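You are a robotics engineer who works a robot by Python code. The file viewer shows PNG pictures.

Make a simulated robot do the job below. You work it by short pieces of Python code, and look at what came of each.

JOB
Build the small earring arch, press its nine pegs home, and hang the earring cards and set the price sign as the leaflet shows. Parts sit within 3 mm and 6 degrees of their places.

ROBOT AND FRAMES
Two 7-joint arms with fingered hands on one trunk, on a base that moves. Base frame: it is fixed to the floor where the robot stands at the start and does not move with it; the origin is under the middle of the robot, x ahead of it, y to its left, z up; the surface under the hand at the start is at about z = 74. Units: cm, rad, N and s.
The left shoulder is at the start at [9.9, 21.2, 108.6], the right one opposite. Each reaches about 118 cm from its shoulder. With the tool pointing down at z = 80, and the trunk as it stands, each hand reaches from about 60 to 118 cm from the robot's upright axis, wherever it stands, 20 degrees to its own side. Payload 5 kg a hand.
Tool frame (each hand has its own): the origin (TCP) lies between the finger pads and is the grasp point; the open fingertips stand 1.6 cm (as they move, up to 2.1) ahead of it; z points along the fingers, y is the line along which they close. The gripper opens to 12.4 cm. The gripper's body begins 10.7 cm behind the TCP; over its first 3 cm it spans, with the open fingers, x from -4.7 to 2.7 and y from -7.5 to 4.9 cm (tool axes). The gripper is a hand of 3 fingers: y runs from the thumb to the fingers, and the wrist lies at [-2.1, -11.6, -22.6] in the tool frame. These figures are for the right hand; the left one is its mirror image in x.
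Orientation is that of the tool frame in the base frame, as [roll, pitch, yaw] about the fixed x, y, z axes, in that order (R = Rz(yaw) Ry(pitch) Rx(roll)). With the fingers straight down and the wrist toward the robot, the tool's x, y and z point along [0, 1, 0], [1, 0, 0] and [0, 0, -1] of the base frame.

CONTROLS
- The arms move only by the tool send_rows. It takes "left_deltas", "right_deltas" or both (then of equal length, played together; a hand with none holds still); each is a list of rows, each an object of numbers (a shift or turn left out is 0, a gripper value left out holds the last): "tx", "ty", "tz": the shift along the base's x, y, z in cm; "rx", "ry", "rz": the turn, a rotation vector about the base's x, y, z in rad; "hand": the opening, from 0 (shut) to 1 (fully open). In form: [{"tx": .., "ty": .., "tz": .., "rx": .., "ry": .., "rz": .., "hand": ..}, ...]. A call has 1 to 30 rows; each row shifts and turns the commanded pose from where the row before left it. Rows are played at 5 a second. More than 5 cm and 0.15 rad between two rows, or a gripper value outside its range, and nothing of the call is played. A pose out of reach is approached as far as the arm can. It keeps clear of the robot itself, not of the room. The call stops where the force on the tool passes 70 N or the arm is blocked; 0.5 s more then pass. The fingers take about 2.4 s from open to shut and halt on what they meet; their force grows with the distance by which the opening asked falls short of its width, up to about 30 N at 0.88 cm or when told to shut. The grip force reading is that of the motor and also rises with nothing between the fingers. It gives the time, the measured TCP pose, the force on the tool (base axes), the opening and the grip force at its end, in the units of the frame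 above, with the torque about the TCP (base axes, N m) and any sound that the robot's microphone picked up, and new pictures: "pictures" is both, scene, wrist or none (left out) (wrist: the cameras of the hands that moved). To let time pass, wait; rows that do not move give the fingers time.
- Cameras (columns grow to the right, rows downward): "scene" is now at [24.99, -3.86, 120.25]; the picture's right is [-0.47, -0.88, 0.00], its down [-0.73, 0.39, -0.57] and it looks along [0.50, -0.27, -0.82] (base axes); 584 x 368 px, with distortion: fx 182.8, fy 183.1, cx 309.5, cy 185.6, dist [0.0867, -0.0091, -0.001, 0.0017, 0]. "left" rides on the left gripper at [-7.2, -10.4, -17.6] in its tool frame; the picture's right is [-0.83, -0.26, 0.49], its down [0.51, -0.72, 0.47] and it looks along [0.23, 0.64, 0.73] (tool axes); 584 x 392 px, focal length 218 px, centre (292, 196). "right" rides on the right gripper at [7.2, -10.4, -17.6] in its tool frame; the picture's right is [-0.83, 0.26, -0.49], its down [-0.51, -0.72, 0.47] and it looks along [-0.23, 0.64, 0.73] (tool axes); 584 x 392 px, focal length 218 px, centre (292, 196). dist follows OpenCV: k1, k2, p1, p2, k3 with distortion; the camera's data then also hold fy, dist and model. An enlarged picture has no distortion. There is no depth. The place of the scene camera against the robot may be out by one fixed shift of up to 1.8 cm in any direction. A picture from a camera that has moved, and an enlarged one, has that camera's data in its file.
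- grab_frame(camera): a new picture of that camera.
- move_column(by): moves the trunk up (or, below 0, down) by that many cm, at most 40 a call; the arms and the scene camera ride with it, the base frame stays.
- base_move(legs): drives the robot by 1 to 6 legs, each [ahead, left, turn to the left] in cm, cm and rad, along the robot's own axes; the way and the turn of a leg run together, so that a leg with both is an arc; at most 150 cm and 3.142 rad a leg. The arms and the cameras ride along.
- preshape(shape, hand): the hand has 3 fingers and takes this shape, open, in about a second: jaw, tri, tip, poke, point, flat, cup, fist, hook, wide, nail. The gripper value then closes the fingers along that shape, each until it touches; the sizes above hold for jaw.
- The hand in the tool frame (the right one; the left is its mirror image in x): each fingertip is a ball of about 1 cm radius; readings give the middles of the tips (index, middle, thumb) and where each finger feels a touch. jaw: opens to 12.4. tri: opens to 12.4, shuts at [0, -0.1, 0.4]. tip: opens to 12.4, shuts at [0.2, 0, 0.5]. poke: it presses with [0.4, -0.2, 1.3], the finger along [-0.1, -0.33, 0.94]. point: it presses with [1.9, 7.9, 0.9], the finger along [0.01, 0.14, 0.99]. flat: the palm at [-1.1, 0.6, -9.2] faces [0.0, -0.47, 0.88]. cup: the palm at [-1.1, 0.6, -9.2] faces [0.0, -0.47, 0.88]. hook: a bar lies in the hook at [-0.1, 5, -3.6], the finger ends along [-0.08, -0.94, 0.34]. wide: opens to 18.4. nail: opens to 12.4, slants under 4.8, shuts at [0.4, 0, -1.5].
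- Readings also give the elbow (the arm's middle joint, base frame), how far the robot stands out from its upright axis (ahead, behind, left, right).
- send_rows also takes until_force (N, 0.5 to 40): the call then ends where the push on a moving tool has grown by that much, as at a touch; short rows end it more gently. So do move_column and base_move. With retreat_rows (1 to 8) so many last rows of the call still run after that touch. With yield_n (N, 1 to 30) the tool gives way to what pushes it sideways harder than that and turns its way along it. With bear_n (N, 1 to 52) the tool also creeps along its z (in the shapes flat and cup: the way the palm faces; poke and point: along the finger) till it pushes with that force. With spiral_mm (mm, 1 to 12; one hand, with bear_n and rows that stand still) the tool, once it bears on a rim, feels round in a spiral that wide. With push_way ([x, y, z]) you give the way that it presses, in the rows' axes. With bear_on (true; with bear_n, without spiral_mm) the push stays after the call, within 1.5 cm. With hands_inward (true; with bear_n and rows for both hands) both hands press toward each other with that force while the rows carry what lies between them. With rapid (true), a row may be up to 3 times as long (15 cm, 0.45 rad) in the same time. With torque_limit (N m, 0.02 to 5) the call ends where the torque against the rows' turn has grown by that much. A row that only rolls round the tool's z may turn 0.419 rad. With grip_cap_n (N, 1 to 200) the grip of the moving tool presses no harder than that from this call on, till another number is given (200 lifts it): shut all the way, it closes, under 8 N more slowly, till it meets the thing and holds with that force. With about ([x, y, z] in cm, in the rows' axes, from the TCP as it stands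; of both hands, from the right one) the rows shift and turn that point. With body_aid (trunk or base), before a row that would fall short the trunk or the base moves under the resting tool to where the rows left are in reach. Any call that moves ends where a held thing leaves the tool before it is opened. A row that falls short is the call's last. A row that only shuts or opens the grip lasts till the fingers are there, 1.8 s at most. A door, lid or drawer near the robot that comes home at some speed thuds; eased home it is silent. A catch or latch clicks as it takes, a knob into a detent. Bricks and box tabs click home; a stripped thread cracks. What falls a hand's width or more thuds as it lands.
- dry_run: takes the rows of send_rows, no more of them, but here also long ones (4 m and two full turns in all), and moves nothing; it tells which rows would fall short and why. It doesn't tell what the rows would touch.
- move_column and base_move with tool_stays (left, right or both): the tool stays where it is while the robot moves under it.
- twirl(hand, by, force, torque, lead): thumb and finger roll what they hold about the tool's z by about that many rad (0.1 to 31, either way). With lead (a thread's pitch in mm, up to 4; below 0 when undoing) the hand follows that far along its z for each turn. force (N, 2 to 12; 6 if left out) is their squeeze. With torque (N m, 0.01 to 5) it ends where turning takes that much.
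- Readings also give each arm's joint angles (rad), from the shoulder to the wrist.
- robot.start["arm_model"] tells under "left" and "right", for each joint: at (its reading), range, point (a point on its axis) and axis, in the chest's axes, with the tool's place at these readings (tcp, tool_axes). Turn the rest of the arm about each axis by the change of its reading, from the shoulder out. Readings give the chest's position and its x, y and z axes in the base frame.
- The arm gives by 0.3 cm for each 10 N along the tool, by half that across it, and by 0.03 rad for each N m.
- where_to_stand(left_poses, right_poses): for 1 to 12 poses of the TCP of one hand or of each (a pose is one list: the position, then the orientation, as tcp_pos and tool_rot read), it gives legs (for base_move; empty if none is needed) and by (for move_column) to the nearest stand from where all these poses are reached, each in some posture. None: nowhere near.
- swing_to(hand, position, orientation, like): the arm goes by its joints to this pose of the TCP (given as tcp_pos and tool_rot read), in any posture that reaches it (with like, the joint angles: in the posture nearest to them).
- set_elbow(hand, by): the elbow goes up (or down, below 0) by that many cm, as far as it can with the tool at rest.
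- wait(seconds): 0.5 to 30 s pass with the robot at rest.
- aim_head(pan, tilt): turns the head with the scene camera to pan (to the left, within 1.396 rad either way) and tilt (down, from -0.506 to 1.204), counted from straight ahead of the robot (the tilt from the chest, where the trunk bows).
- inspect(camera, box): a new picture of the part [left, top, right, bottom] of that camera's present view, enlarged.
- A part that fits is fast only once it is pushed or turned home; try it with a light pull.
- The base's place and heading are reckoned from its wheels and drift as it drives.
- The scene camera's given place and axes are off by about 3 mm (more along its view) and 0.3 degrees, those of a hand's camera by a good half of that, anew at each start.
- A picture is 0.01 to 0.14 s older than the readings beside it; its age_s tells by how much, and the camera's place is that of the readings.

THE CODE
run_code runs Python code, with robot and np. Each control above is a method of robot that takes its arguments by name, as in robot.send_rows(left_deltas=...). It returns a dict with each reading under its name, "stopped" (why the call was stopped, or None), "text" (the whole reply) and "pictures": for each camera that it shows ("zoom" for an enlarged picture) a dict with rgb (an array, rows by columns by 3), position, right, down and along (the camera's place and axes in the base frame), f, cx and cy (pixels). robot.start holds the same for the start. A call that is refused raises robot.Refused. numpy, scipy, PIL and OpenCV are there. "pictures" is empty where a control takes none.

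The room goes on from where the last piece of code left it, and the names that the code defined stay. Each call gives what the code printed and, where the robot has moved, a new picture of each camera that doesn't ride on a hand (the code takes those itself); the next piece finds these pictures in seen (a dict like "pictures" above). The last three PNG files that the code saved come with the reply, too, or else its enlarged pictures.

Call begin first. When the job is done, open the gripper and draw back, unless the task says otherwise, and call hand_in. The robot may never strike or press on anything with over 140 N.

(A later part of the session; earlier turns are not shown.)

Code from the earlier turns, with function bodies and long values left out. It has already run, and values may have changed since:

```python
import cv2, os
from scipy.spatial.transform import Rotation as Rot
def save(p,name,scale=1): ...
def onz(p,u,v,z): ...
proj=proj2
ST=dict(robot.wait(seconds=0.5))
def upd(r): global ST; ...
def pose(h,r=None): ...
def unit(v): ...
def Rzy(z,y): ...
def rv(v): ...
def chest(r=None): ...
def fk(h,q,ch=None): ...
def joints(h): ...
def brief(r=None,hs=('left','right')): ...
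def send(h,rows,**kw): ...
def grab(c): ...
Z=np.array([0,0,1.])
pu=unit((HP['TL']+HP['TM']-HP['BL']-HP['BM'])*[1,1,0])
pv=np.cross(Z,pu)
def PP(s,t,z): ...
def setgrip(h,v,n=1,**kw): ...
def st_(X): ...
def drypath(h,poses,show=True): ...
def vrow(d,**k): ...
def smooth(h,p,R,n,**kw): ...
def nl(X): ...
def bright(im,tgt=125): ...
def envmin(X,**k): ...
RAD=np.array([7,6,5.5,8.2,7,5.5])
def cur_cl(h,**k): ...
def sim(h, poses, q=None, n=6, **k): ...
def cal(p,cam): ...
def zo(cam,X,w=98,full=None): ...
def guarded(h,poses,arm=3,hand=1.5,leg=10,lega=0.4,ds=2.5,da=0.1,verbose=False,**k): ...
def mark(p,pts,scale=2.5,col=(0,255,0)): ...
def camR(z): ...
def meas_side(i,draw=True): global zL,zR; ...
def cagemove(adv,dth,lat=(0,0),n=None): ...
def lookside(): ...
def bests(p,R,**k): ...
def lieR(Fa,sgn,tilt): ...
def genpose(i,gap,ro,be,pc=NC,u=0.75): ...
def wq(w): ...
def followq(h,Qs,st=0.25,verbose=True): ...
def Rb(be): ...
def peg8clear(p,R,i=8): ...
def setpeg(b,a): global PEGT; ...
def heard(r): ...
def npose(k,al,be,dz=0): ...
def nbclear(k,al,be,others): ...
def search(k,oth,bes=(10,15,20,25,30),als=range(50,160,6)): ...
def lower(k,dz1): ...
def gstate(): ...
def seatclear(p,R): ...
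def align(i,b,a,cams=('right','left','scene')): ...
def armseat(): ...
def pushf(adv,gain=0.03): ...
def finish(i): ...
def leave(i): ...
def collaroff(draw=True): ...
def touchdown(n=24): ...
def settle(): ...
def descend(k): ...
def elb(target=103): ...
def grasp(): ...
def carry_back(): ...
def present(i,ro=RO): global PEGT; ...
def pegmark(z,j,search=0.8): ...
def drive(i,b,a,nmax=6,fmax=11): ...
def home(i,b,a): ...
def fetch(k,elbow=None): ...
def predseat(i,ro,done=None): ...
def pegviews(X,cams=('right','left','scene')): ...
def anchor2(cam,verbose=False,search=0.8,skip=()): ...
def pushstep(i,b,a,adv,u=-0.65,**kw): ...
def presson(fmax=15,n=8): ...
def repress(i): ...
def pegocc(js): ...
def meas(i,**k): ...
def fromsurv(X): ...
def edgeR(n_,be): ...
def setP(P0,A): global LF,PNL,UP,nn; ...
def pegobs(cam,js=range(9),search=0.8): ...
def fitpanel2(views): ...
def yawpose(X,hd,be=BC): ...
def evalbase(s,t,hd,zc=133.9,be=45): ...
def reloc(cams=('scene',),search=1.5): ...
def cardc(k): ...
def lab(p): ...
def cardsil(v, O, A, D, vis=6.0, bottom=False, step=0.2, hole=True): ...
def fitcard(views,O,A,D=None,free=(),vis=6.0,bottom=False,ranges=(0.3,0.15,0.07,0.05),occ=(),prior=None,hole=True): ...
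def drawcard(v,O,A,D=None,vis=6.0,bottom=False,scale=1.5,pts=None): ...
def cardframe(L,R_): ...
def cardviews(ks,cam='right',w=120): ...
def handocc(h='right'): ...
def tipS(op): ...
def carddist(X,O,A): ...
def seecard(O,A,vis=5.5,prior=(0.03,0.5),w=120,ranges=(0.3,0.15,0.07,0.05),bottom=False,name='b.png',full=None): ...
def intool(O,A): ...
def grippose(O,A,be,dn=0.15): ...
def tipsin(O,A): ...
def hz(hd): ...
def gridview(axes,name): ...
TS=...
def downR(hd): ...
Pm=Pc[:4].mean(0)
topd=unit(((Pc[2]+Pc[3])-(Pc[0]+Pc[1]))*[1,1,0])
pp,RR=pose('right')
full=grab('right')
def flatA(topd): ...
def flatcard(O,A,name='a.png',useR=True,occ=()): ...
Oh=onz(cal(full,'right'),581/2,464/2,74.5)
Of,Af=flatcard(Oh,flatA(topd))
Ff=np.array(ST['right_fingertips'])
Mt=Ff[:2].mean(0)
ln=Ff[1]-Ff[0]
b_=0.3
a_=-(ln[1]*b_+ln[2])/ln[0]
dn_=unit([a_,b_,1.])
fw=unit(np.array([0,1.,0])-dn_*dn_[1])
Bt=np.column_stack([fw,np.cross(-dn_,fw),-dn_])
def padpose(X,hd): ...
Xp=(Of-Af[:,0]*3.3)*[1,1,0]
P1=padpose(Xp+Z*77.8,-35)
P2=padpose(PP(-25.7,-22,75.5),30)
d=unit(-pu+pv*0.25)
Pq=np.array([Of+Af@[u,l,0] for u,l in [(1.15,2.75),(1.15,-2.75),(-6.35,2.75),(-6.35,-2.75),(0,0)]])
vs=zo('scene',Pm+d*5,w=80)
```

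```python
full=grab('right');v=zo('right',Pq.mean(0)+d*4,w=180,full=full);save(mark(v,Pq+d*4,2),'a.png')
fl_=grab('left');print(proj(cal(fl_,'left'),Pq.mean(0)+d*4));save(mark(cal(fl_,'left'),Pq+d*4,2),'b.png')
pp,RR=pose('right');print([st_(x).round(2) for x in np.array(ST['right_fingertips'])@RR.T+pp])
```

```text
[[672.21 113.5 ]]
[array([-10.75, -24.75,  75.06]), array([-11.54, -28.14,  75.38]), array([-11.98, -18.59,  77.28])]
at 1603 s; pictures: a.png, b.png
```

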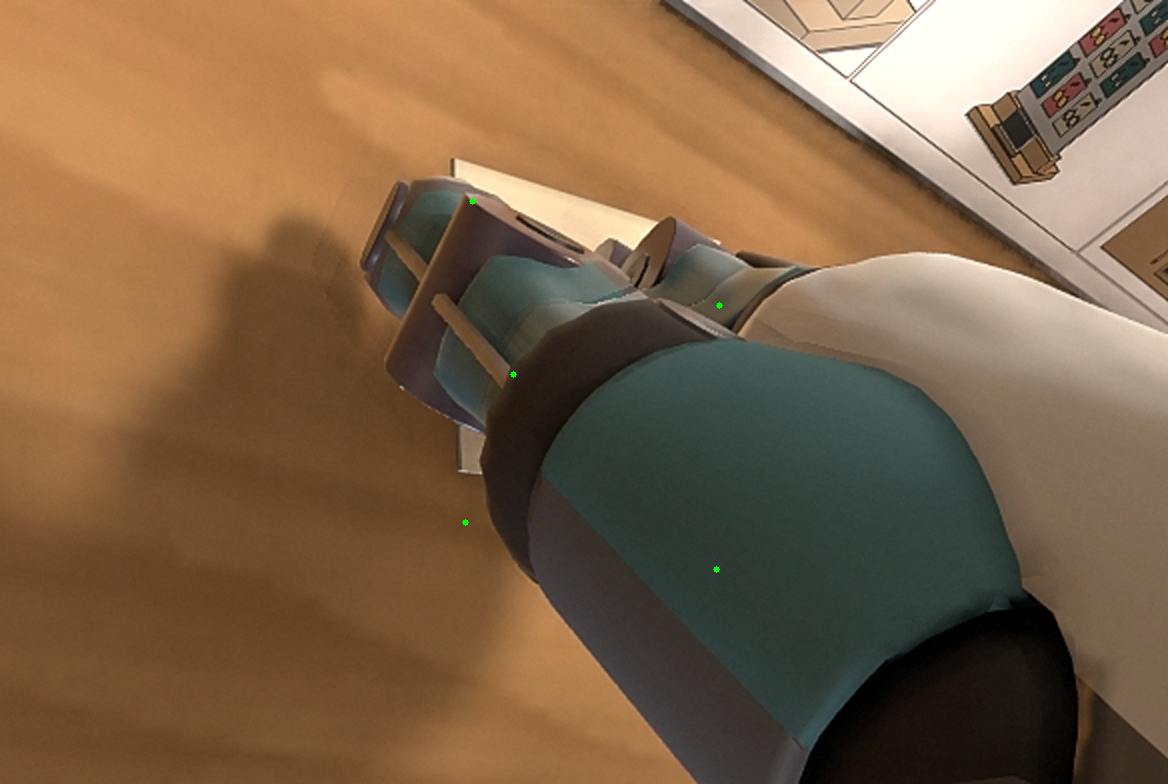

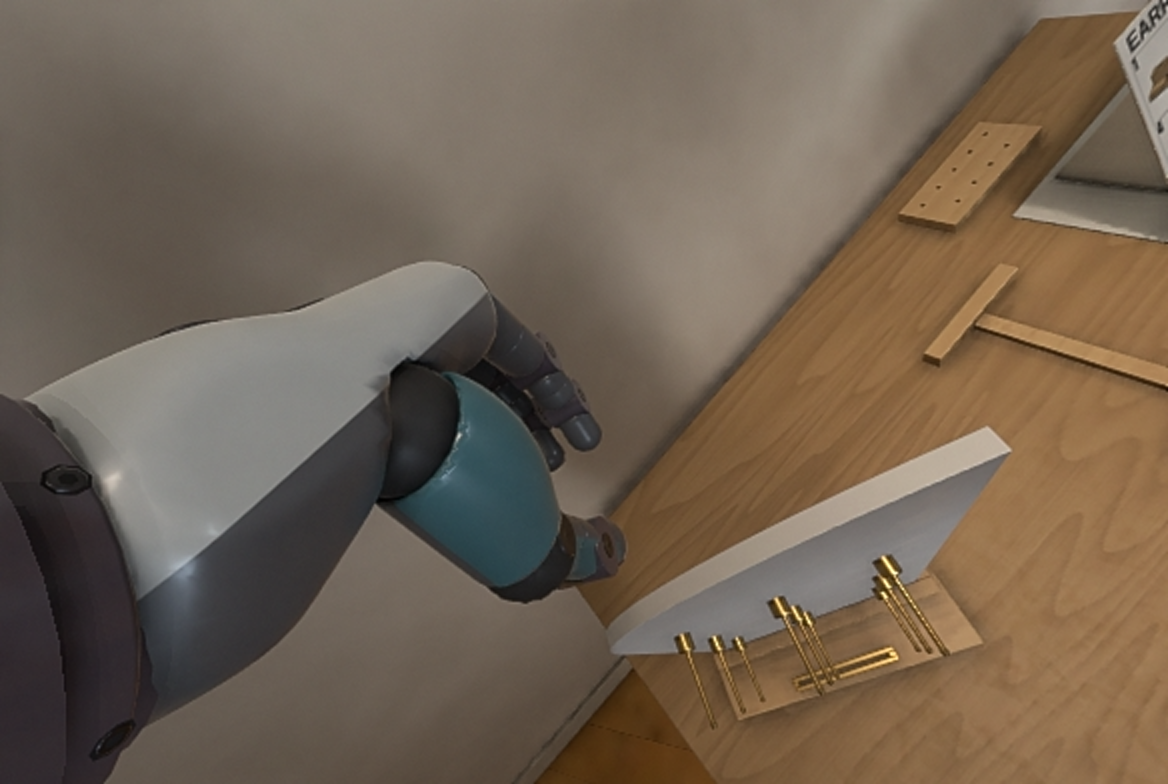

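```python
def tipsW():
    pp,RR=pose('right');return np.array(ST['right_fingertips'])@RR.T+pp
W=tipsW();ln=W[1]-W[0];ax=unit(np.cross(ln,-Z));ang=np.arcsin(ln[2]/np.linalg.norm(ln))
print(ang,(rv(ax*ang)@ln))
pp,RR=pose('right');ab=(W[:2].mean(0)-pp)
w=ax*(ang+0.02)/3
r=send('right',[dict(rx=w[0],ry=w[1],rz=w[2])]*3+[{},{},{}],about=ab.tolist(),bear_n=3,push_way=[0,0,-1]);gstate();print([st_(x).round(2) for x in tipsW()])
full=grab('right');v=zo('right',Pq.mean(0)+d*4,w=180,full=full);save(mark(v,Pq+d*4,2),'a.png')
```

```text
0.09286204652717141 [-1.33 -3.23  0.  ]
  op 11.87 gf 0.0 [[1.94, 12.07, -2.28], [-1.27, 13.45, -1.74], None] [1.58, 11.83, -2.99] [5.17, 6.95, -5.78] [0.34, -0.84, 3.58] z 76.36
[array([-10.94, -24.77,  75.21]), array([-11.63, -28.18,  75.22]), array([-12.13, -18.89,  78.12])]
at 1604 s; pictures: scene, a.png
```

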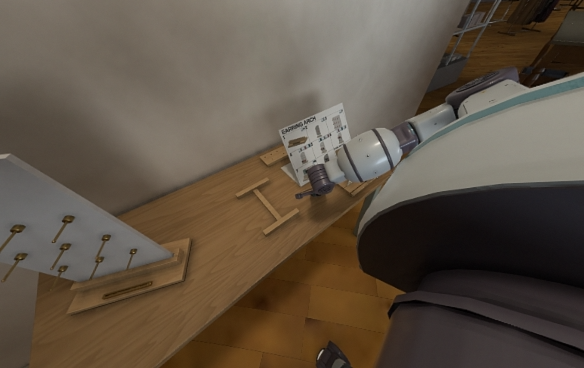

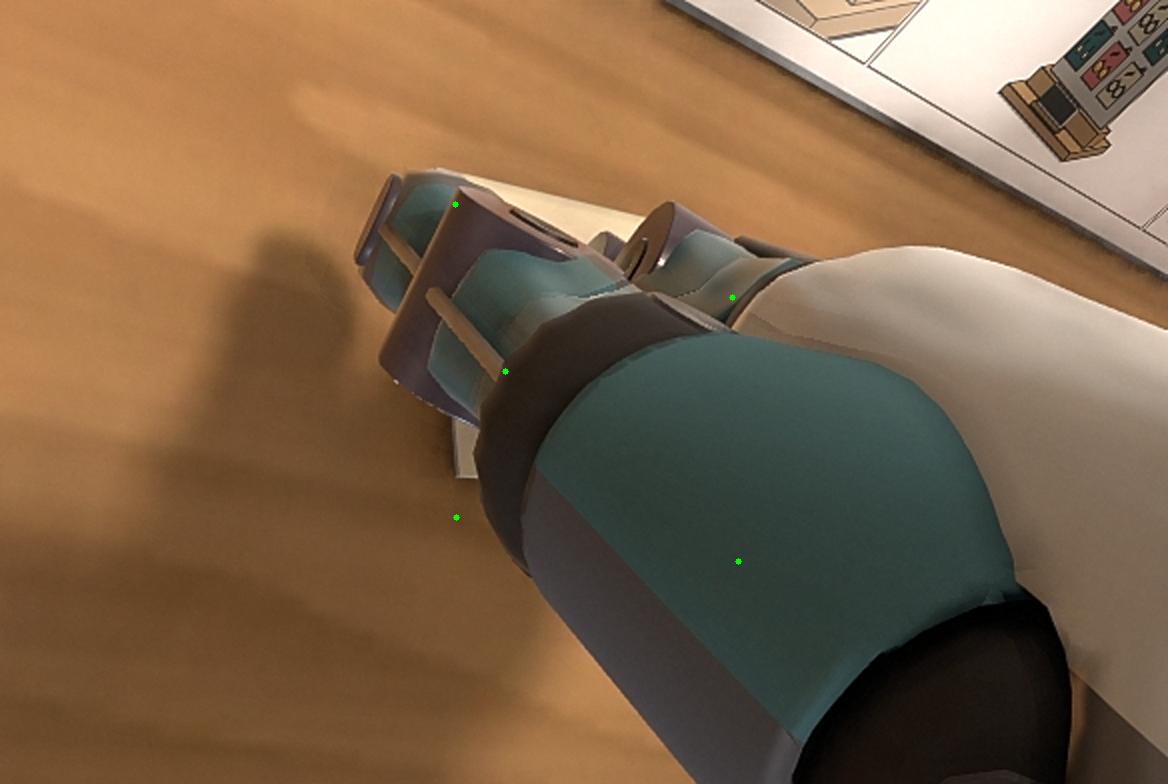

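```python
W=tipsW();pp,RR=pose('right');M_=W[:2].mean(0);ab=M_-pp
dd=(PP(-20,-23.5,0)-M_)*[1,1,0];n=26
r=send('right',[vrow(dd/n,rz=np.radians(65)/n)]*n+[{},{}],about=ab.tolist(),bear_n=3,push_way=[0,0,-1]);gstate();print([st_(x).round(2) for x in tipsW()],joints('right'))
W1=tipsW()
send('right',[dict(tz=0.6)]*3+[dict(tz=1.5)]*4+[{}])
vs=zo('scene',PP(-21,-23,74.5),w=90);save(bright(vs['rgb']),'b.png',2)
full=grab('right');v=zo('right',PP(-21,-23,74.5),w=200,full=full);save(bright(v['rgb']),'a.png',2)
```

```text
op 0.01 gf 0.0 [[1.97, 12.1, -2.27], [-1.25, 13.44, -1.6], None] [1.66, 11.87, -3.0] [5.17, 6.95, -5.78] [-0.23, -0.24, 2.89] z 76.34
[array([-21.4 , -22.15,  75.15]), array([-18.55, -24.15,  75.17]), array([-27.23, -20.83,  78.07])] [ 0.5   1.75 -1.32  2.14  0.08 -0.5   1.03]
at 1613 s; pictures: scene, b.png, a.png
```

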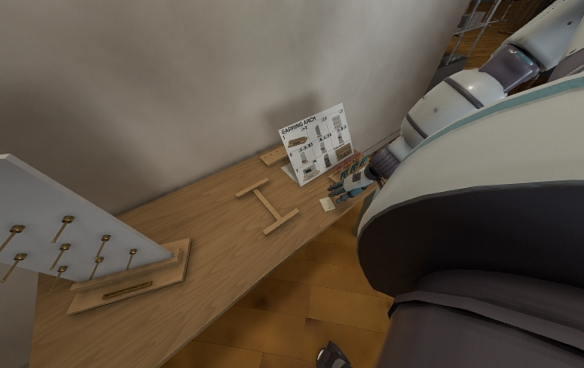

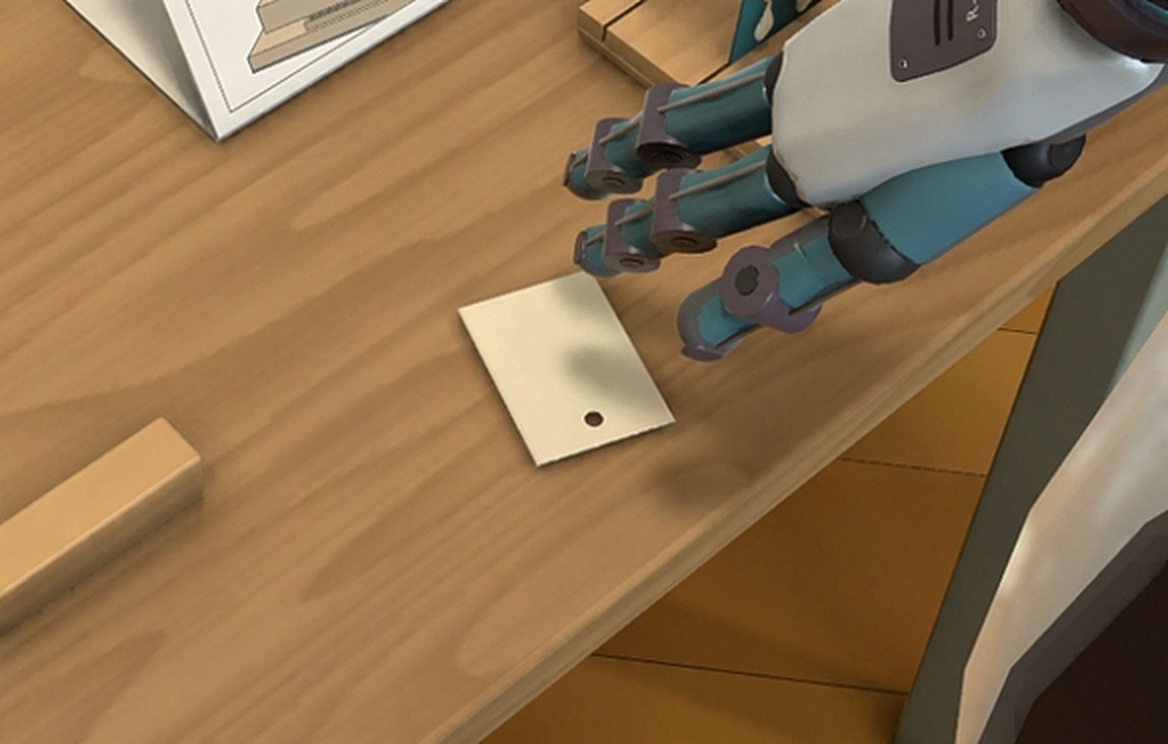

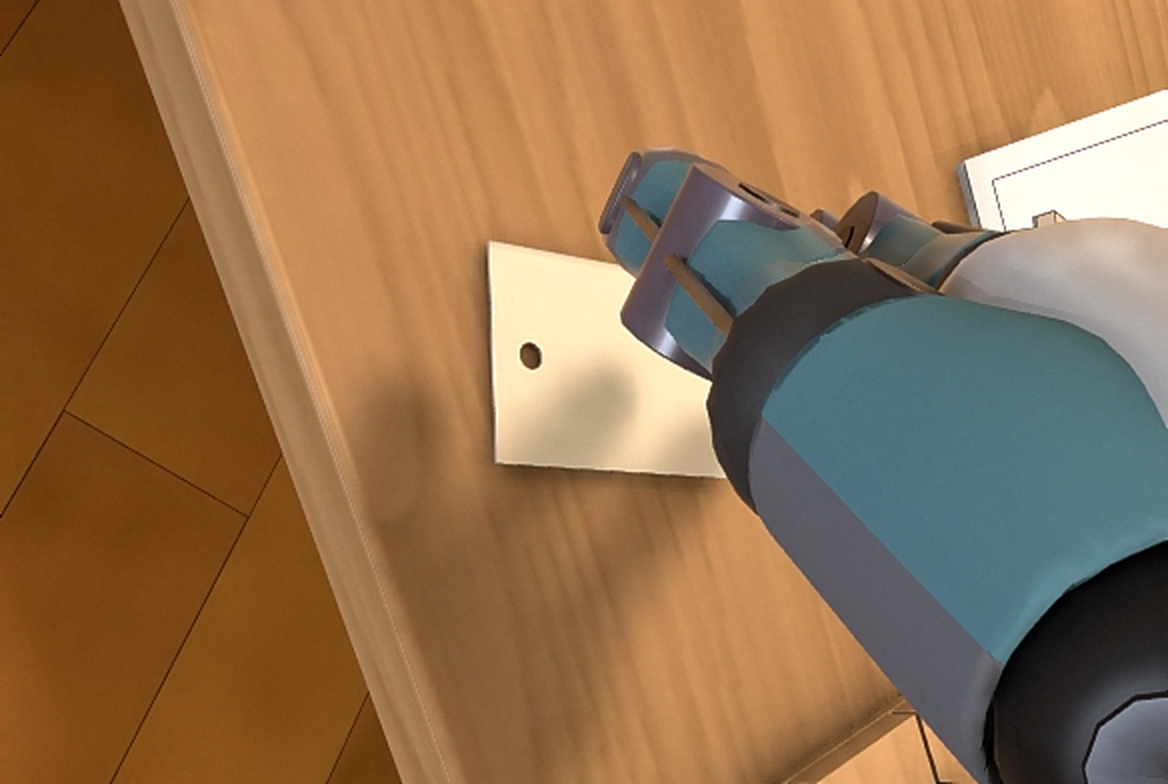

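```python
for u in [(430,735),(800,445),(1100,212)]: print('scene edge',st_(onz(vs,u[0]/2,u[1]/2,74.2)).round(2))
for u in [(172,10),(310,390),(455,775)]: print('right edge',st_(onz(v,u[0]/2,u[1]/2,74.2)).round(2))
Cs=[onz(vs,u[0]/2,u[1]/2,74.55) for u in [(538,465),(675,422),(458,310),(594,419)]]
Cr=[onz(v,u[0]/2,u[1]/2,74.55) for u in [(490,241),(497,462),(531,355)]]
print([st_(x).round(2) for x in Cs]);print([st_(x).round(2) for x in Cr])
td=unit(Cs[0]-Cs[2]);print(np.degrees(np.arctan2(td@pv,td@pu)))
a=cv2.resize(bright(v['rgb'])[150:260,120:260],None,fx=6,fy=6,interpolation=cv2.INTER_CUBIC);save(a,'a.png')
```

```text
scene edge [-27.66  -8.9   74.2 ]
scene edge [-27.54 -26.8   74.2 ]
scene edge [-27.5  -43.94  74.2 ]
right edge [-28.38 -12.67  74.2 ]
right edge [-28.23 -21.03  74.2 ]
right edge [-27.95 -30.5   74.2 ]
[array([-22.26, -18.71,  74.55]), array([-24.08, -23.82,  74.55]), array([-15.19, -21.12,  74.55]), array([-22.1 , -21.64,  74.55])]
[array([-22.55, -18.72,  74.55]), array([-24.34, -23.85,  74.55]), array([-22.41, -21.62,  74.55])]
161.24265530703286
at 1613 s; pictures: a.png
```

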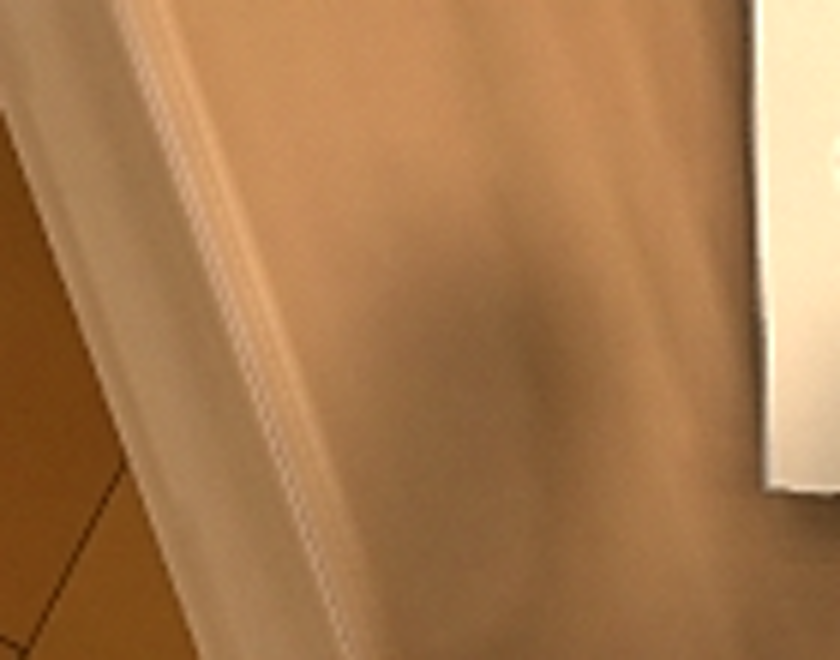

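```python
W=tipsW();pp,RR=pose('right')
dd=(PP(-19.9,-22.0,0)-W[0])*[1,1,0]
smooth('right',pp+dd+Z*(77.0-W[0][2]),RR,8)
r=send('right',[dict(tz=-0.4)]*2+[dict(tz=-0.2)]*8,until_force=1.5);gstate()
r=send('right',[{},{},{}],bear_n=3,push_way=[0,0,-1]);gstate();print([st_(x).round(2) for x in tipsW()])
n=14
r=send('right',[vrow(-pu*5.2/n)]*n+[{},{}],bear_n=3,push_way=[0,0,-1]);gstate();print([st_(x).round(2) for x in tipsW()],joints('right'))
vs=zo('scene',PP(-26,-23,74.5),w=70);save(bright(vs['rgb']),'b.png',2)
full=grab('right');v=zo('right',PP(-27,-23,74.5),w=170,full=full);save(bright(v['rgb']),'a.png',2)
```

```text
STOP: stopped in row 9 (right hand): the force on the tool changed by as much as was asked; the commanded pose now lies on the row's line, as far along as the tool got
  op 11.91 gf 0.1 [None, [-1.25, 13.22, -1.58], None] [1.63, 11.92, -3.12] [5.17, 6.95, -5.78] None z 76.66
  op 0.02 gf 0.0 [[1.87, 12.09, -2.23], [-1.33, 13.27, -1.45], None] [1.59, 11.94, -2.98] [5.17, 6.95, -5.78] [0.09, 0.04, 1.56] z 76.49
[array([-19.69, -22.2 ,  75.19]), array([-16.99, -24.36,  75.2 ]), array([-25.6 , -20.84,  78.16])]
  op 0.02 gf 0.2 [[1.95, 12.19, -2.45], [-1.31, 13.35, -1.45], None] [1.61, 11.99, -3.19] [5.17, 6.95, -5.78] [0.27, -0.35, 3.7] z 76.57
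[array([-24.93, -22.04,  75.51]), array([-22.38, -24.24,  75.27]), array([-30.9 , -20.82,  78.27])] [ 0.5   1.78 -1.4   2.19 -0.09 -0.53  1.19]
at 1623 s; pictures: scene, b.png, a.png
```

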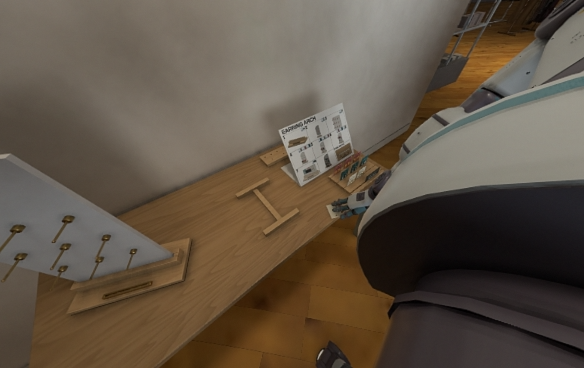

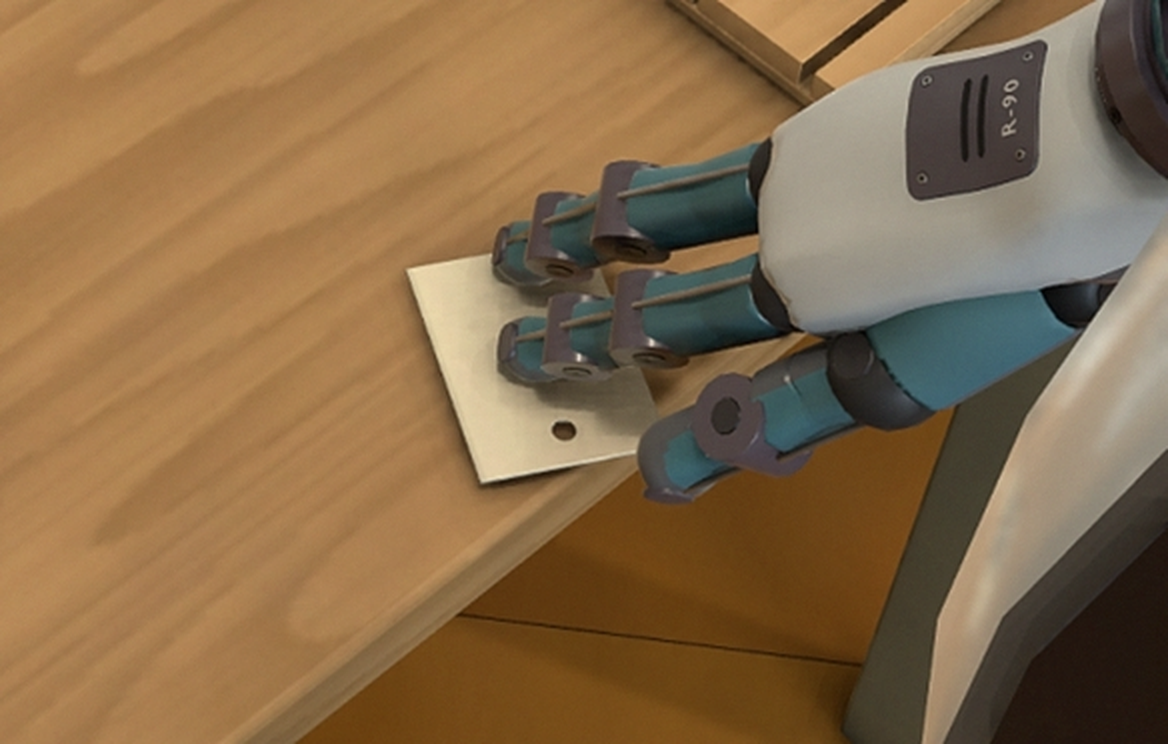

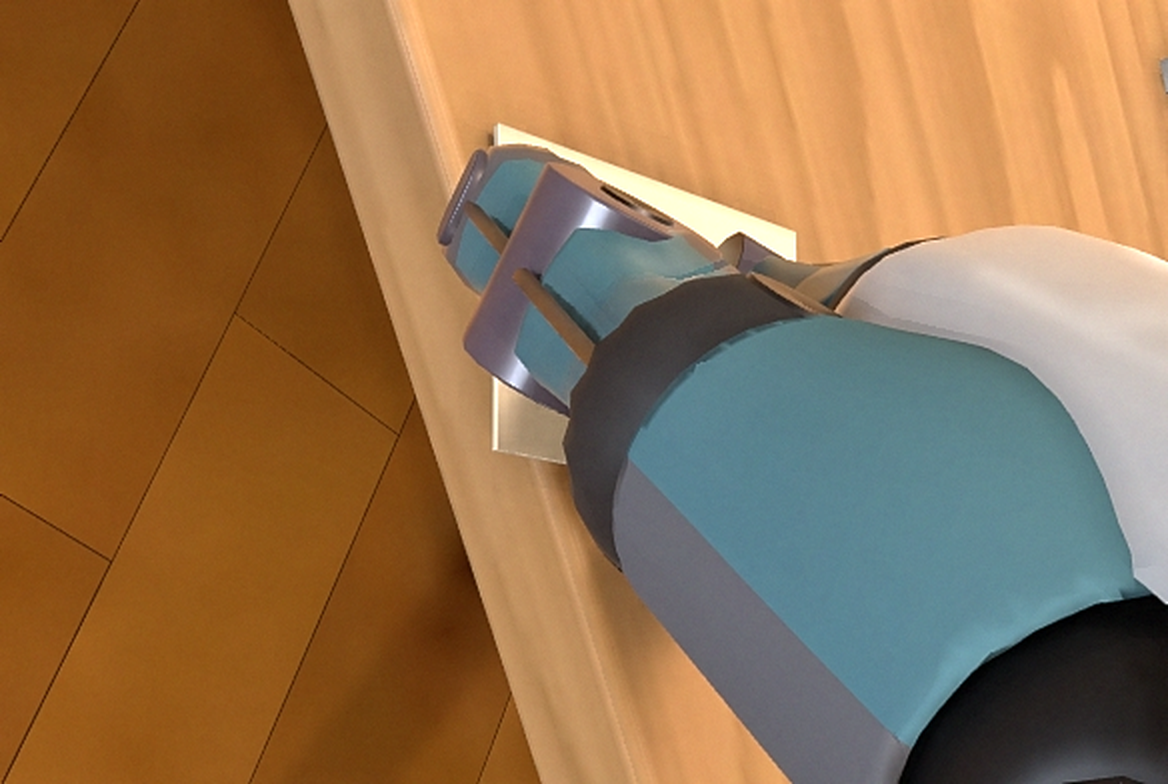

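```python
Cs=[onz(vs,u[0]/2,u[1]/2,74.55) for u in [(481,483),(406,269),(564,430)]]
Cr=[onz(v,u[0]/2,u[1]/2,74.55) for u in [(498,124),(494,449),(796,233)]]
print([st_(x).round(2) for x in Cs]);print([st_(x).round(2) for x in Cr])
for u in [(290,740),(600,495)]: print('scene edge',st_(onz(vs,u[0]/2,u[1]/2,74.2)).round(2))
for u in [(390,10),(540,470),(634,775)]: print('right edge',st_(onz(v,u[0]/2,u[1]/2,74.2)).round(2))
td=unit(Cr[0]-Cr[2]);rt=unit(Cr[1]-Cr[0]);pin=Cr[1]-td*1.05-rt*0.9;com=(Cr[0]+Cr[1])/2-td*3.9
print(st_(pin),st_(com))
```

```text
[array([-26.49, -18.18,  74.55]), array([-19.89, -21.49,  74.55]), array([-26.73, -21.15,  74.55])]
[array([-27.28, -18.35,  74.55]), array([-29.42, -23.35,  74.55]), array([-20.4 , -21.25,  74.55])]
scene edge [-28.77  -9.17  74.2 ]
scene edge [-28.72 -20.61  74.2 ]
right edge [-28.5  -16.27  74.2 ]
right edge [-28.29 -23.94  74.2 ]
right edge [-28.26 -29.44  74.2 ]
[-28.1  -22.93  74.55] [-24.76 -22.36  74.55]
at 1623 s; pictures: none, as the robot has not moved
```

```python
r=send('right',[vrow(-pu*0.25)]*6+[{},{}],bear_n=2.5,push_way=[0,0,-1]);gstate();print([st_(x).round(2) for x in tipsW()])
send('right',[dict(tz=0.15)]*4+[dict(tz=0.5)]*2+[dict(tz=1.5)]*4+[{}])
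vs=zo('scene',PP(-26,-23,74.5),w=70);save(bright(vs['rgb']),'b.png',2)
full=grab('right');v=zo('right',PP(-27,-23,74.5),w=150,full=full);save(bright(v['rgb']),'a.png',2)
```

```text
op 0.02 gf 0.1 [[1.78, 12.1, -2.3], [-1.3, 13.24, -1.64], None] [1.53, 11.88, -2.99] [5.17, 6.95, -5.78] [0.41, 0.43, 2.74] z 76.46
[array([-26.46, -22.13,  75.22]), array([-23.81, -24.09,  75.24]), array([-32.36, -20.7 ,  78.13])]
at 1627 s; pictures: scene, b.png, a.png
```

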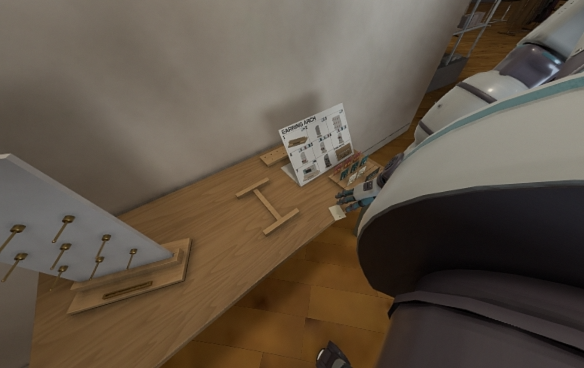

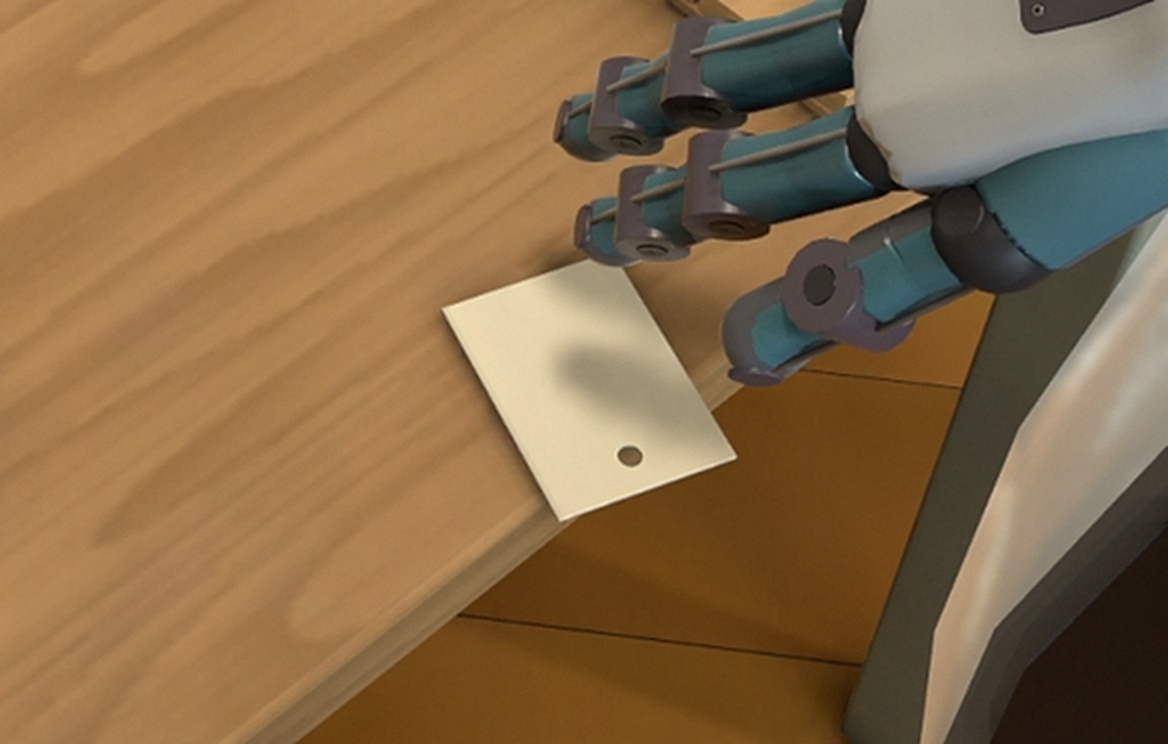

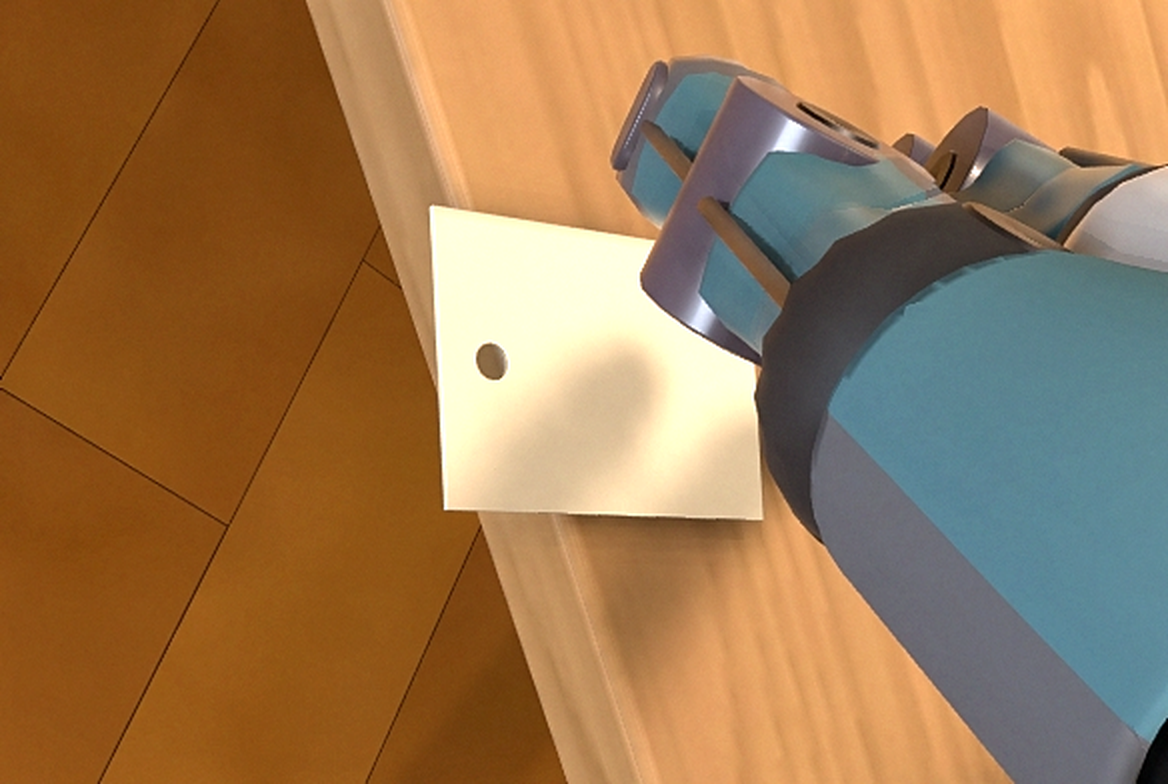

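```python
Cs=[onz(vs,u[0]/2,u[1]/2,74.55) for u in [(560,521),(737,458),(630,456),(442,309)]]
Cr=[onz(v,u[0]/2,u[1]/2,74.55) for u in [(430,206),(444,510),(492,361),(762,519)]]
print([st_(x).round(2) for x in Cs]);print([st_(x).round(2) for x in Cr])
for u in [(385,10),(560,520),(640,775)]: print('right edge',st_(onz(v,u[0]/2,u[1]/2,74.1)).round(2))
td=unit(Cr[1]-Cr[3]);Of=Cr[2];Af=flatA(td);print(np.degrees(np.arctan2(td@pv,td@pu)))
BK=unit([0.12,0.99,0.1]);PT=np.array([0.15,-0.03,0.48])
def pinchpose(O,A,lean=11,up=0.2,rt=1.9,tilt=0):
    hd_=A[:,0]*np.cos(np.radians(lean))-A[:,1]*np.sin(np.radians(lean))
    zt=unit(np.array([0,0,1.])-BK*BK[2]);T_=np.column_stack([np.cross(BK,zt),BK,zt])
    R=Rzy(-hd_,-A[:,2])@T_.T;G=O+A[:,0]*up-A[:,1]*rt
    return G-R@PT,R
PG=pinchpose(Of,Af,up=0.25,rt=1.95);print(st_(PG[0]),PG[1].T@Z,st_(PG[0]+PG[1][:,2])-st_(PG[0]))
pp,RR=pose('right')
Q1=(PP(-38,-24,90),RR);Q2=(PG[0]-PG[1][:,2]*9+Z*6,PG[1]);Q3=(PG[0]-PG[1][:,2]*5,PG[1])
print(sim('right',[Q1,Q2,Q3,PG]),bests(*Q3));print(drypath('right',[Q1,Q2,Q3,PG]))
```

```text
[array([-28.71, -18.98,  74.55]), array([-30.41, -24.17,  74.55]), array([-28.48, -21.93,  74.55]), array([-21.57, -21.3 ,  74.55])]
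[array([-29.15, -18.97,  74.55]), array([-30.85, -24.19,  74.55]), array([-28.89, -21.9 ,  74.55]), array([-23.7 , -26.47,  74.55])]
right edge [-28.49 -15.36  74.1 ]
right edge [-28.2 -25.1  74.1]
right edge [-28.22 -30.31  74.1 ]
162.29763568588058
[-30.22 -23.78  74.51] [0.12 0.99 0.1 ] [ 0.99 -0.12  0.1 ]
{'arm': 19.7, 'hand': 6.5, 'mg': 0.03, 'err': 1.8, 'q': array([-0.21,  0.73, -0.54,  1.32, -2.01, -1.88,  2.88])} ([-0.34, 0.13, 0.33, 1.34, 0.36, 1.5, 0.21], 0.5, 10.2, 10.8)
right hand would fall short: row 1, 2 (row 1: joint 4 at its end (1 is at the shoulder); short by 1.2 cm and 0.0 rad; another posture of the arm reaches the last pose; with body_aid the robot looks for a place from which the rows are in reach)
False
at 1627 s; pictures: scene
```

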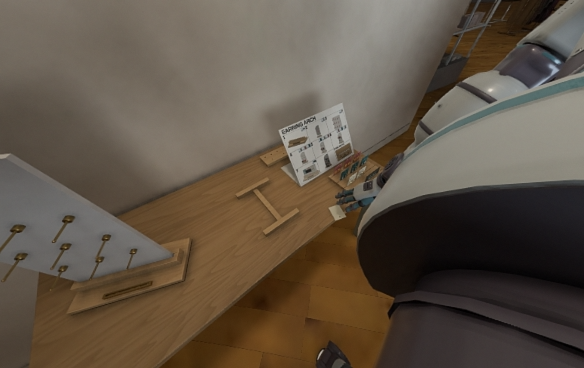

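```python
def qpath_check(qa,qb,n=20,S=None):
    S=TS if S is None else S;wa=99;wh=99;zs=[]
    for q in np.linspace(qa,qb,n):
        p,R,P,_=fk('right',q);S_,E,F,W=P[1],P[3],P[4],P[5]
        X=np.array([S_*0.4+E*0.6,E,F,F*0.55+W*0.45,F*0.25+W*0.75,W]);wa=min(wa,(envmin(X)-RAD).min());wh=min(wh,(envmin(S[:,:3]@R.T+p)-S[:,3]).min());zs.append(st_(p).round(0).tolist())
    return round(float(wa),1),round(float(wh),1),zs[::4]
ch=chest()
Q1=(PP(-24,-22,93),RR)
Q2=(PG[0]-PG[1][:,2]*2+Z*19,PG[1])
qa=sim('right',[Q1])['q'];qb=np.array(bests(*Q2)[0]);print(qa,qb,bests(*Q2));print(qpath_check(qa,qb))
print(drypath('right',[Q1]))
```

```text
[ 0.23  2.01 -0.74  2.38  0.6  -0.6   0.85] [-0.57  0.18  0.38  1.9   0.53  1.16  0.05] ([-0.57, 0.18, 0.38, 1.9, 0.53, 1.16, 0.05], 0.58, 17.0, 16.3)
(10.4, 10.9, [[-24.0, -22.0, 93.0], [-20.0, -2.0, 88.0], [-17.0, 8.0, 92.0], [-14.0, 4.0, 96.0], [-19.0, -11.0, 96.0]])
every row is in reach
True
at 1627 s; pictures: scene
```

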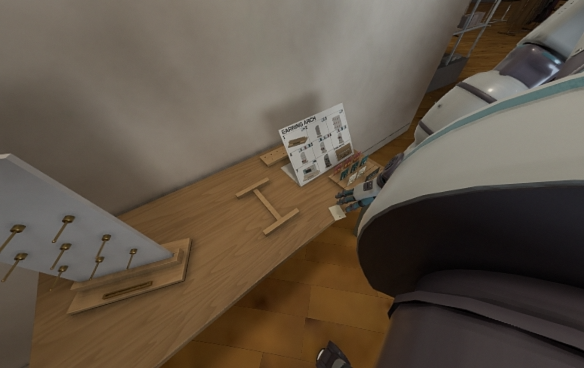

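```python
guarded('right',[(PP(-24,-22,96),RR)],arm=5,hand=2,leg=10)
r=upd(robot.preshape(shape='tip',hand='right'));setgrip('right',0.2,n=2,grip_cap_n=10)
def R2rpy(R): return Rot.from_matrix(R).as_euler('xyz').tolist()
Q2=(PG[0]-PG[1][:,2]*2+Z*21,PG[1]);qb=np.array(bests(*Q2)[0])
try:
    r=upd(robot.swing_to(hand='right',position=Q2[0].tolist(),orientation=R2rpy(Q2[1]),like=qb.tolist()));brief(hs=('right',))
except robot.Refused as e: print(e)
print(joints('right'),qb,cur_cl('right'));print(sim('right',[(PG[0]-PG[1][:,2]*7+Z*8,PG[1]),Q3,PG]))
```

```text
it found no way there; nothing moved
[ 0.21  2.12 -0.71  2.41  0.64 -0.55  0.89] [-0.59  0.18  0.4   1.96  0.55  1.13  0.04] (35.7, 21.6)
{'arm': 19.7, 'hand': 6.5, 'mg': 0.03, 'err': 0.0, 'q': array([-0.19,  0.75, -0.58,  1.32, -1.99, -1.9 ,  2.87])}
at 1634 s; pictures: scene
```

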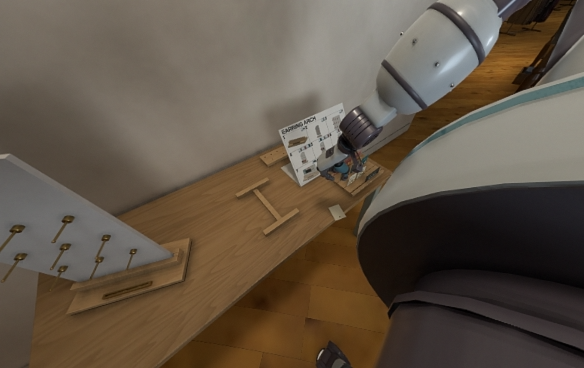

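```python
def hops(qb,n=3):
    qa=joints('right')
    for q in np.linspace(qa,qb,n+1)[1:]:
        p,R,_,_=fk('right',q)
        r=upd(robot.swing_to(hand='right',position=p.tolist(),orientation=R2rpy(R),like=q.tolist()))
        print(joints('right'),q.round(2),cur_cl('right'),r['stopped'])
        if r['stopped']: raise RuntimeError('stopped')
print(qpath_check(joints('right'),qb))
hops(qb,3)
print(sim('right',[(PG[0]-PG[1][:,2]*7+Z*8,PG[1]),Q3,PG]));print(drypath('right',[(PG[0]-PG[1][:,2]*7+Z*8,PG[1]),Q3,PG]))
```

```text
(12.3, 13.6, [[-24.0, -22.0, 96.0], [-21.0, -2.0, 91.0], [-18.0, 9.0, 95.0], [-15.0, 4.0, 99.0], [-20.0, -11.0, 99.0]])
[-0.02  1.48 -0.38  2.26  0.65  0.01  0.56] [-0.06  1.47 -0.34  2.26  0.61  0.01  0.6 ] (24.7, 19.2) None
Traceback (most recent call last):
  File "code295", line 9, in <module>
    hops(qb,3)
    ~~~~^^^^^^
  File "code295", line 5, in hops
    r=upd(robot.swing_to(hand='right',position=p.tolist(),orientation=R2rpy(R),like=q.tolist()))
          ~~~~~~~~~~~~~~^^^^^^^^^^^^^^^^^^^^^^^^^^^^^^^^^^^^^^^^^^^^^^^^^^^^^^^^^^^^^^^^^^^^^^^
Refused: it found no way there; nothing moved
at 1637 s; pictures: scene
```

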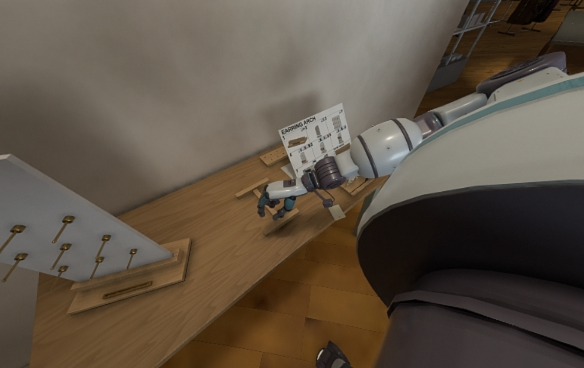

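```python
qa=joints('right');Qs=np.linspace(qa,qb,5)
print([ (st_(fk('right',q)[0]).round(0).tolist()) for q in Qs])
print(drypath('right',[fk('right',q)[:2] for q in Qs[1:]]))
followq('right',Qs[:3])
print(sim('right',[Q2]),sim('right',[Q2,(PG[0]-PG[1][:,2]*7+Z*8,PG[1]),Q3,PG]));print(drypath('right',[Q2,(PG[0]-PG[1][:,2]*7+Z*8,PG[1]),Q3,PG]))
```

```text
[[-19.0, 6.0, 93.0], [-16.0, 9.0, 97.0], [-14.0, 3.0, 100.0], [-19.0, -10.0, 99.0], [-32.0, -24.0, 96.0]]
every row is in reach
True
[-0.18  1.13 -0.15  2.18  0.54  0.29  0.51] [-0.16  1.15 -0.18  2.18  0.63  0.29  0.43] (19.0, 19.9)
[-0.3   0.79  0.03  2.1   0.55  0.56  0.35] [-0.3   0.83  0.01  2.11  0.6   0.57  0.3 ] (14.4, 19.8)
{'arm': 14.2, 'hand': 17.8, 'mg': 0.39, 'err': 0.0, 'q': array([-0.6 ,  0.19,  0.39,  1.96,  0.56,  1.14,  0.03])} {'arm': 14.2, 'hand': 6.5, 'mg': 0.39, 'err': 0.0, 'q': array([-0.29,  0.21,  0.26,  1.32,  0.45,  1.47,  0.14])}
every row is in reach
True
at 1640 s; pictures: scene
```

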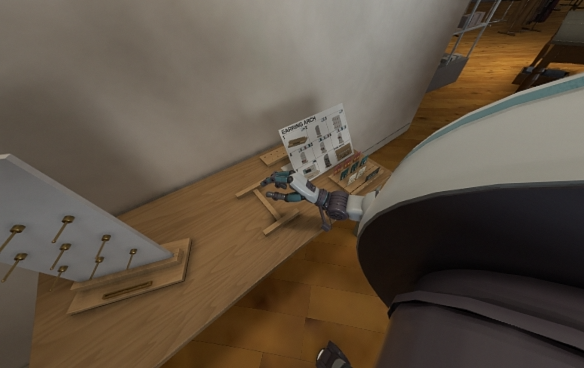

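```python
guarded('right',[Q2,(PG[0]-PG[1][:,2]*7+Z*8,PG[1])],arm=5,hand=4,leg=12,lega=0.45)
Q3=(PG[0]-PG[1][:,2]*4.5,PG[1]);smooth('right',*Q3,8);robot.wait(seconds=0.5);print(joints('right'),ST['right_fingertips'],ST['right_opening'])
full=grab('right');v=zo('right',Of-Af[:,0]*0.5,w=130,full=full)
save(drawcard(v,Of,Af,vis=7,scale=2),'a.png')
vs=zo('scene',Of,w=70);save(drawcard(vs,Of,Af,vis=7,scale=2,pts=tipsW()),'b.png')
```

```text
[-0.36  0.24  0.18  1.33  0.52  1.55  0.09] [[0.19, 2.2, 0.49], [-1.33, -0.32, -5.72], [0.03, -2.39, 0.36]] 2.57
at 1649 s; pictures: scene, a.png, b.png
```

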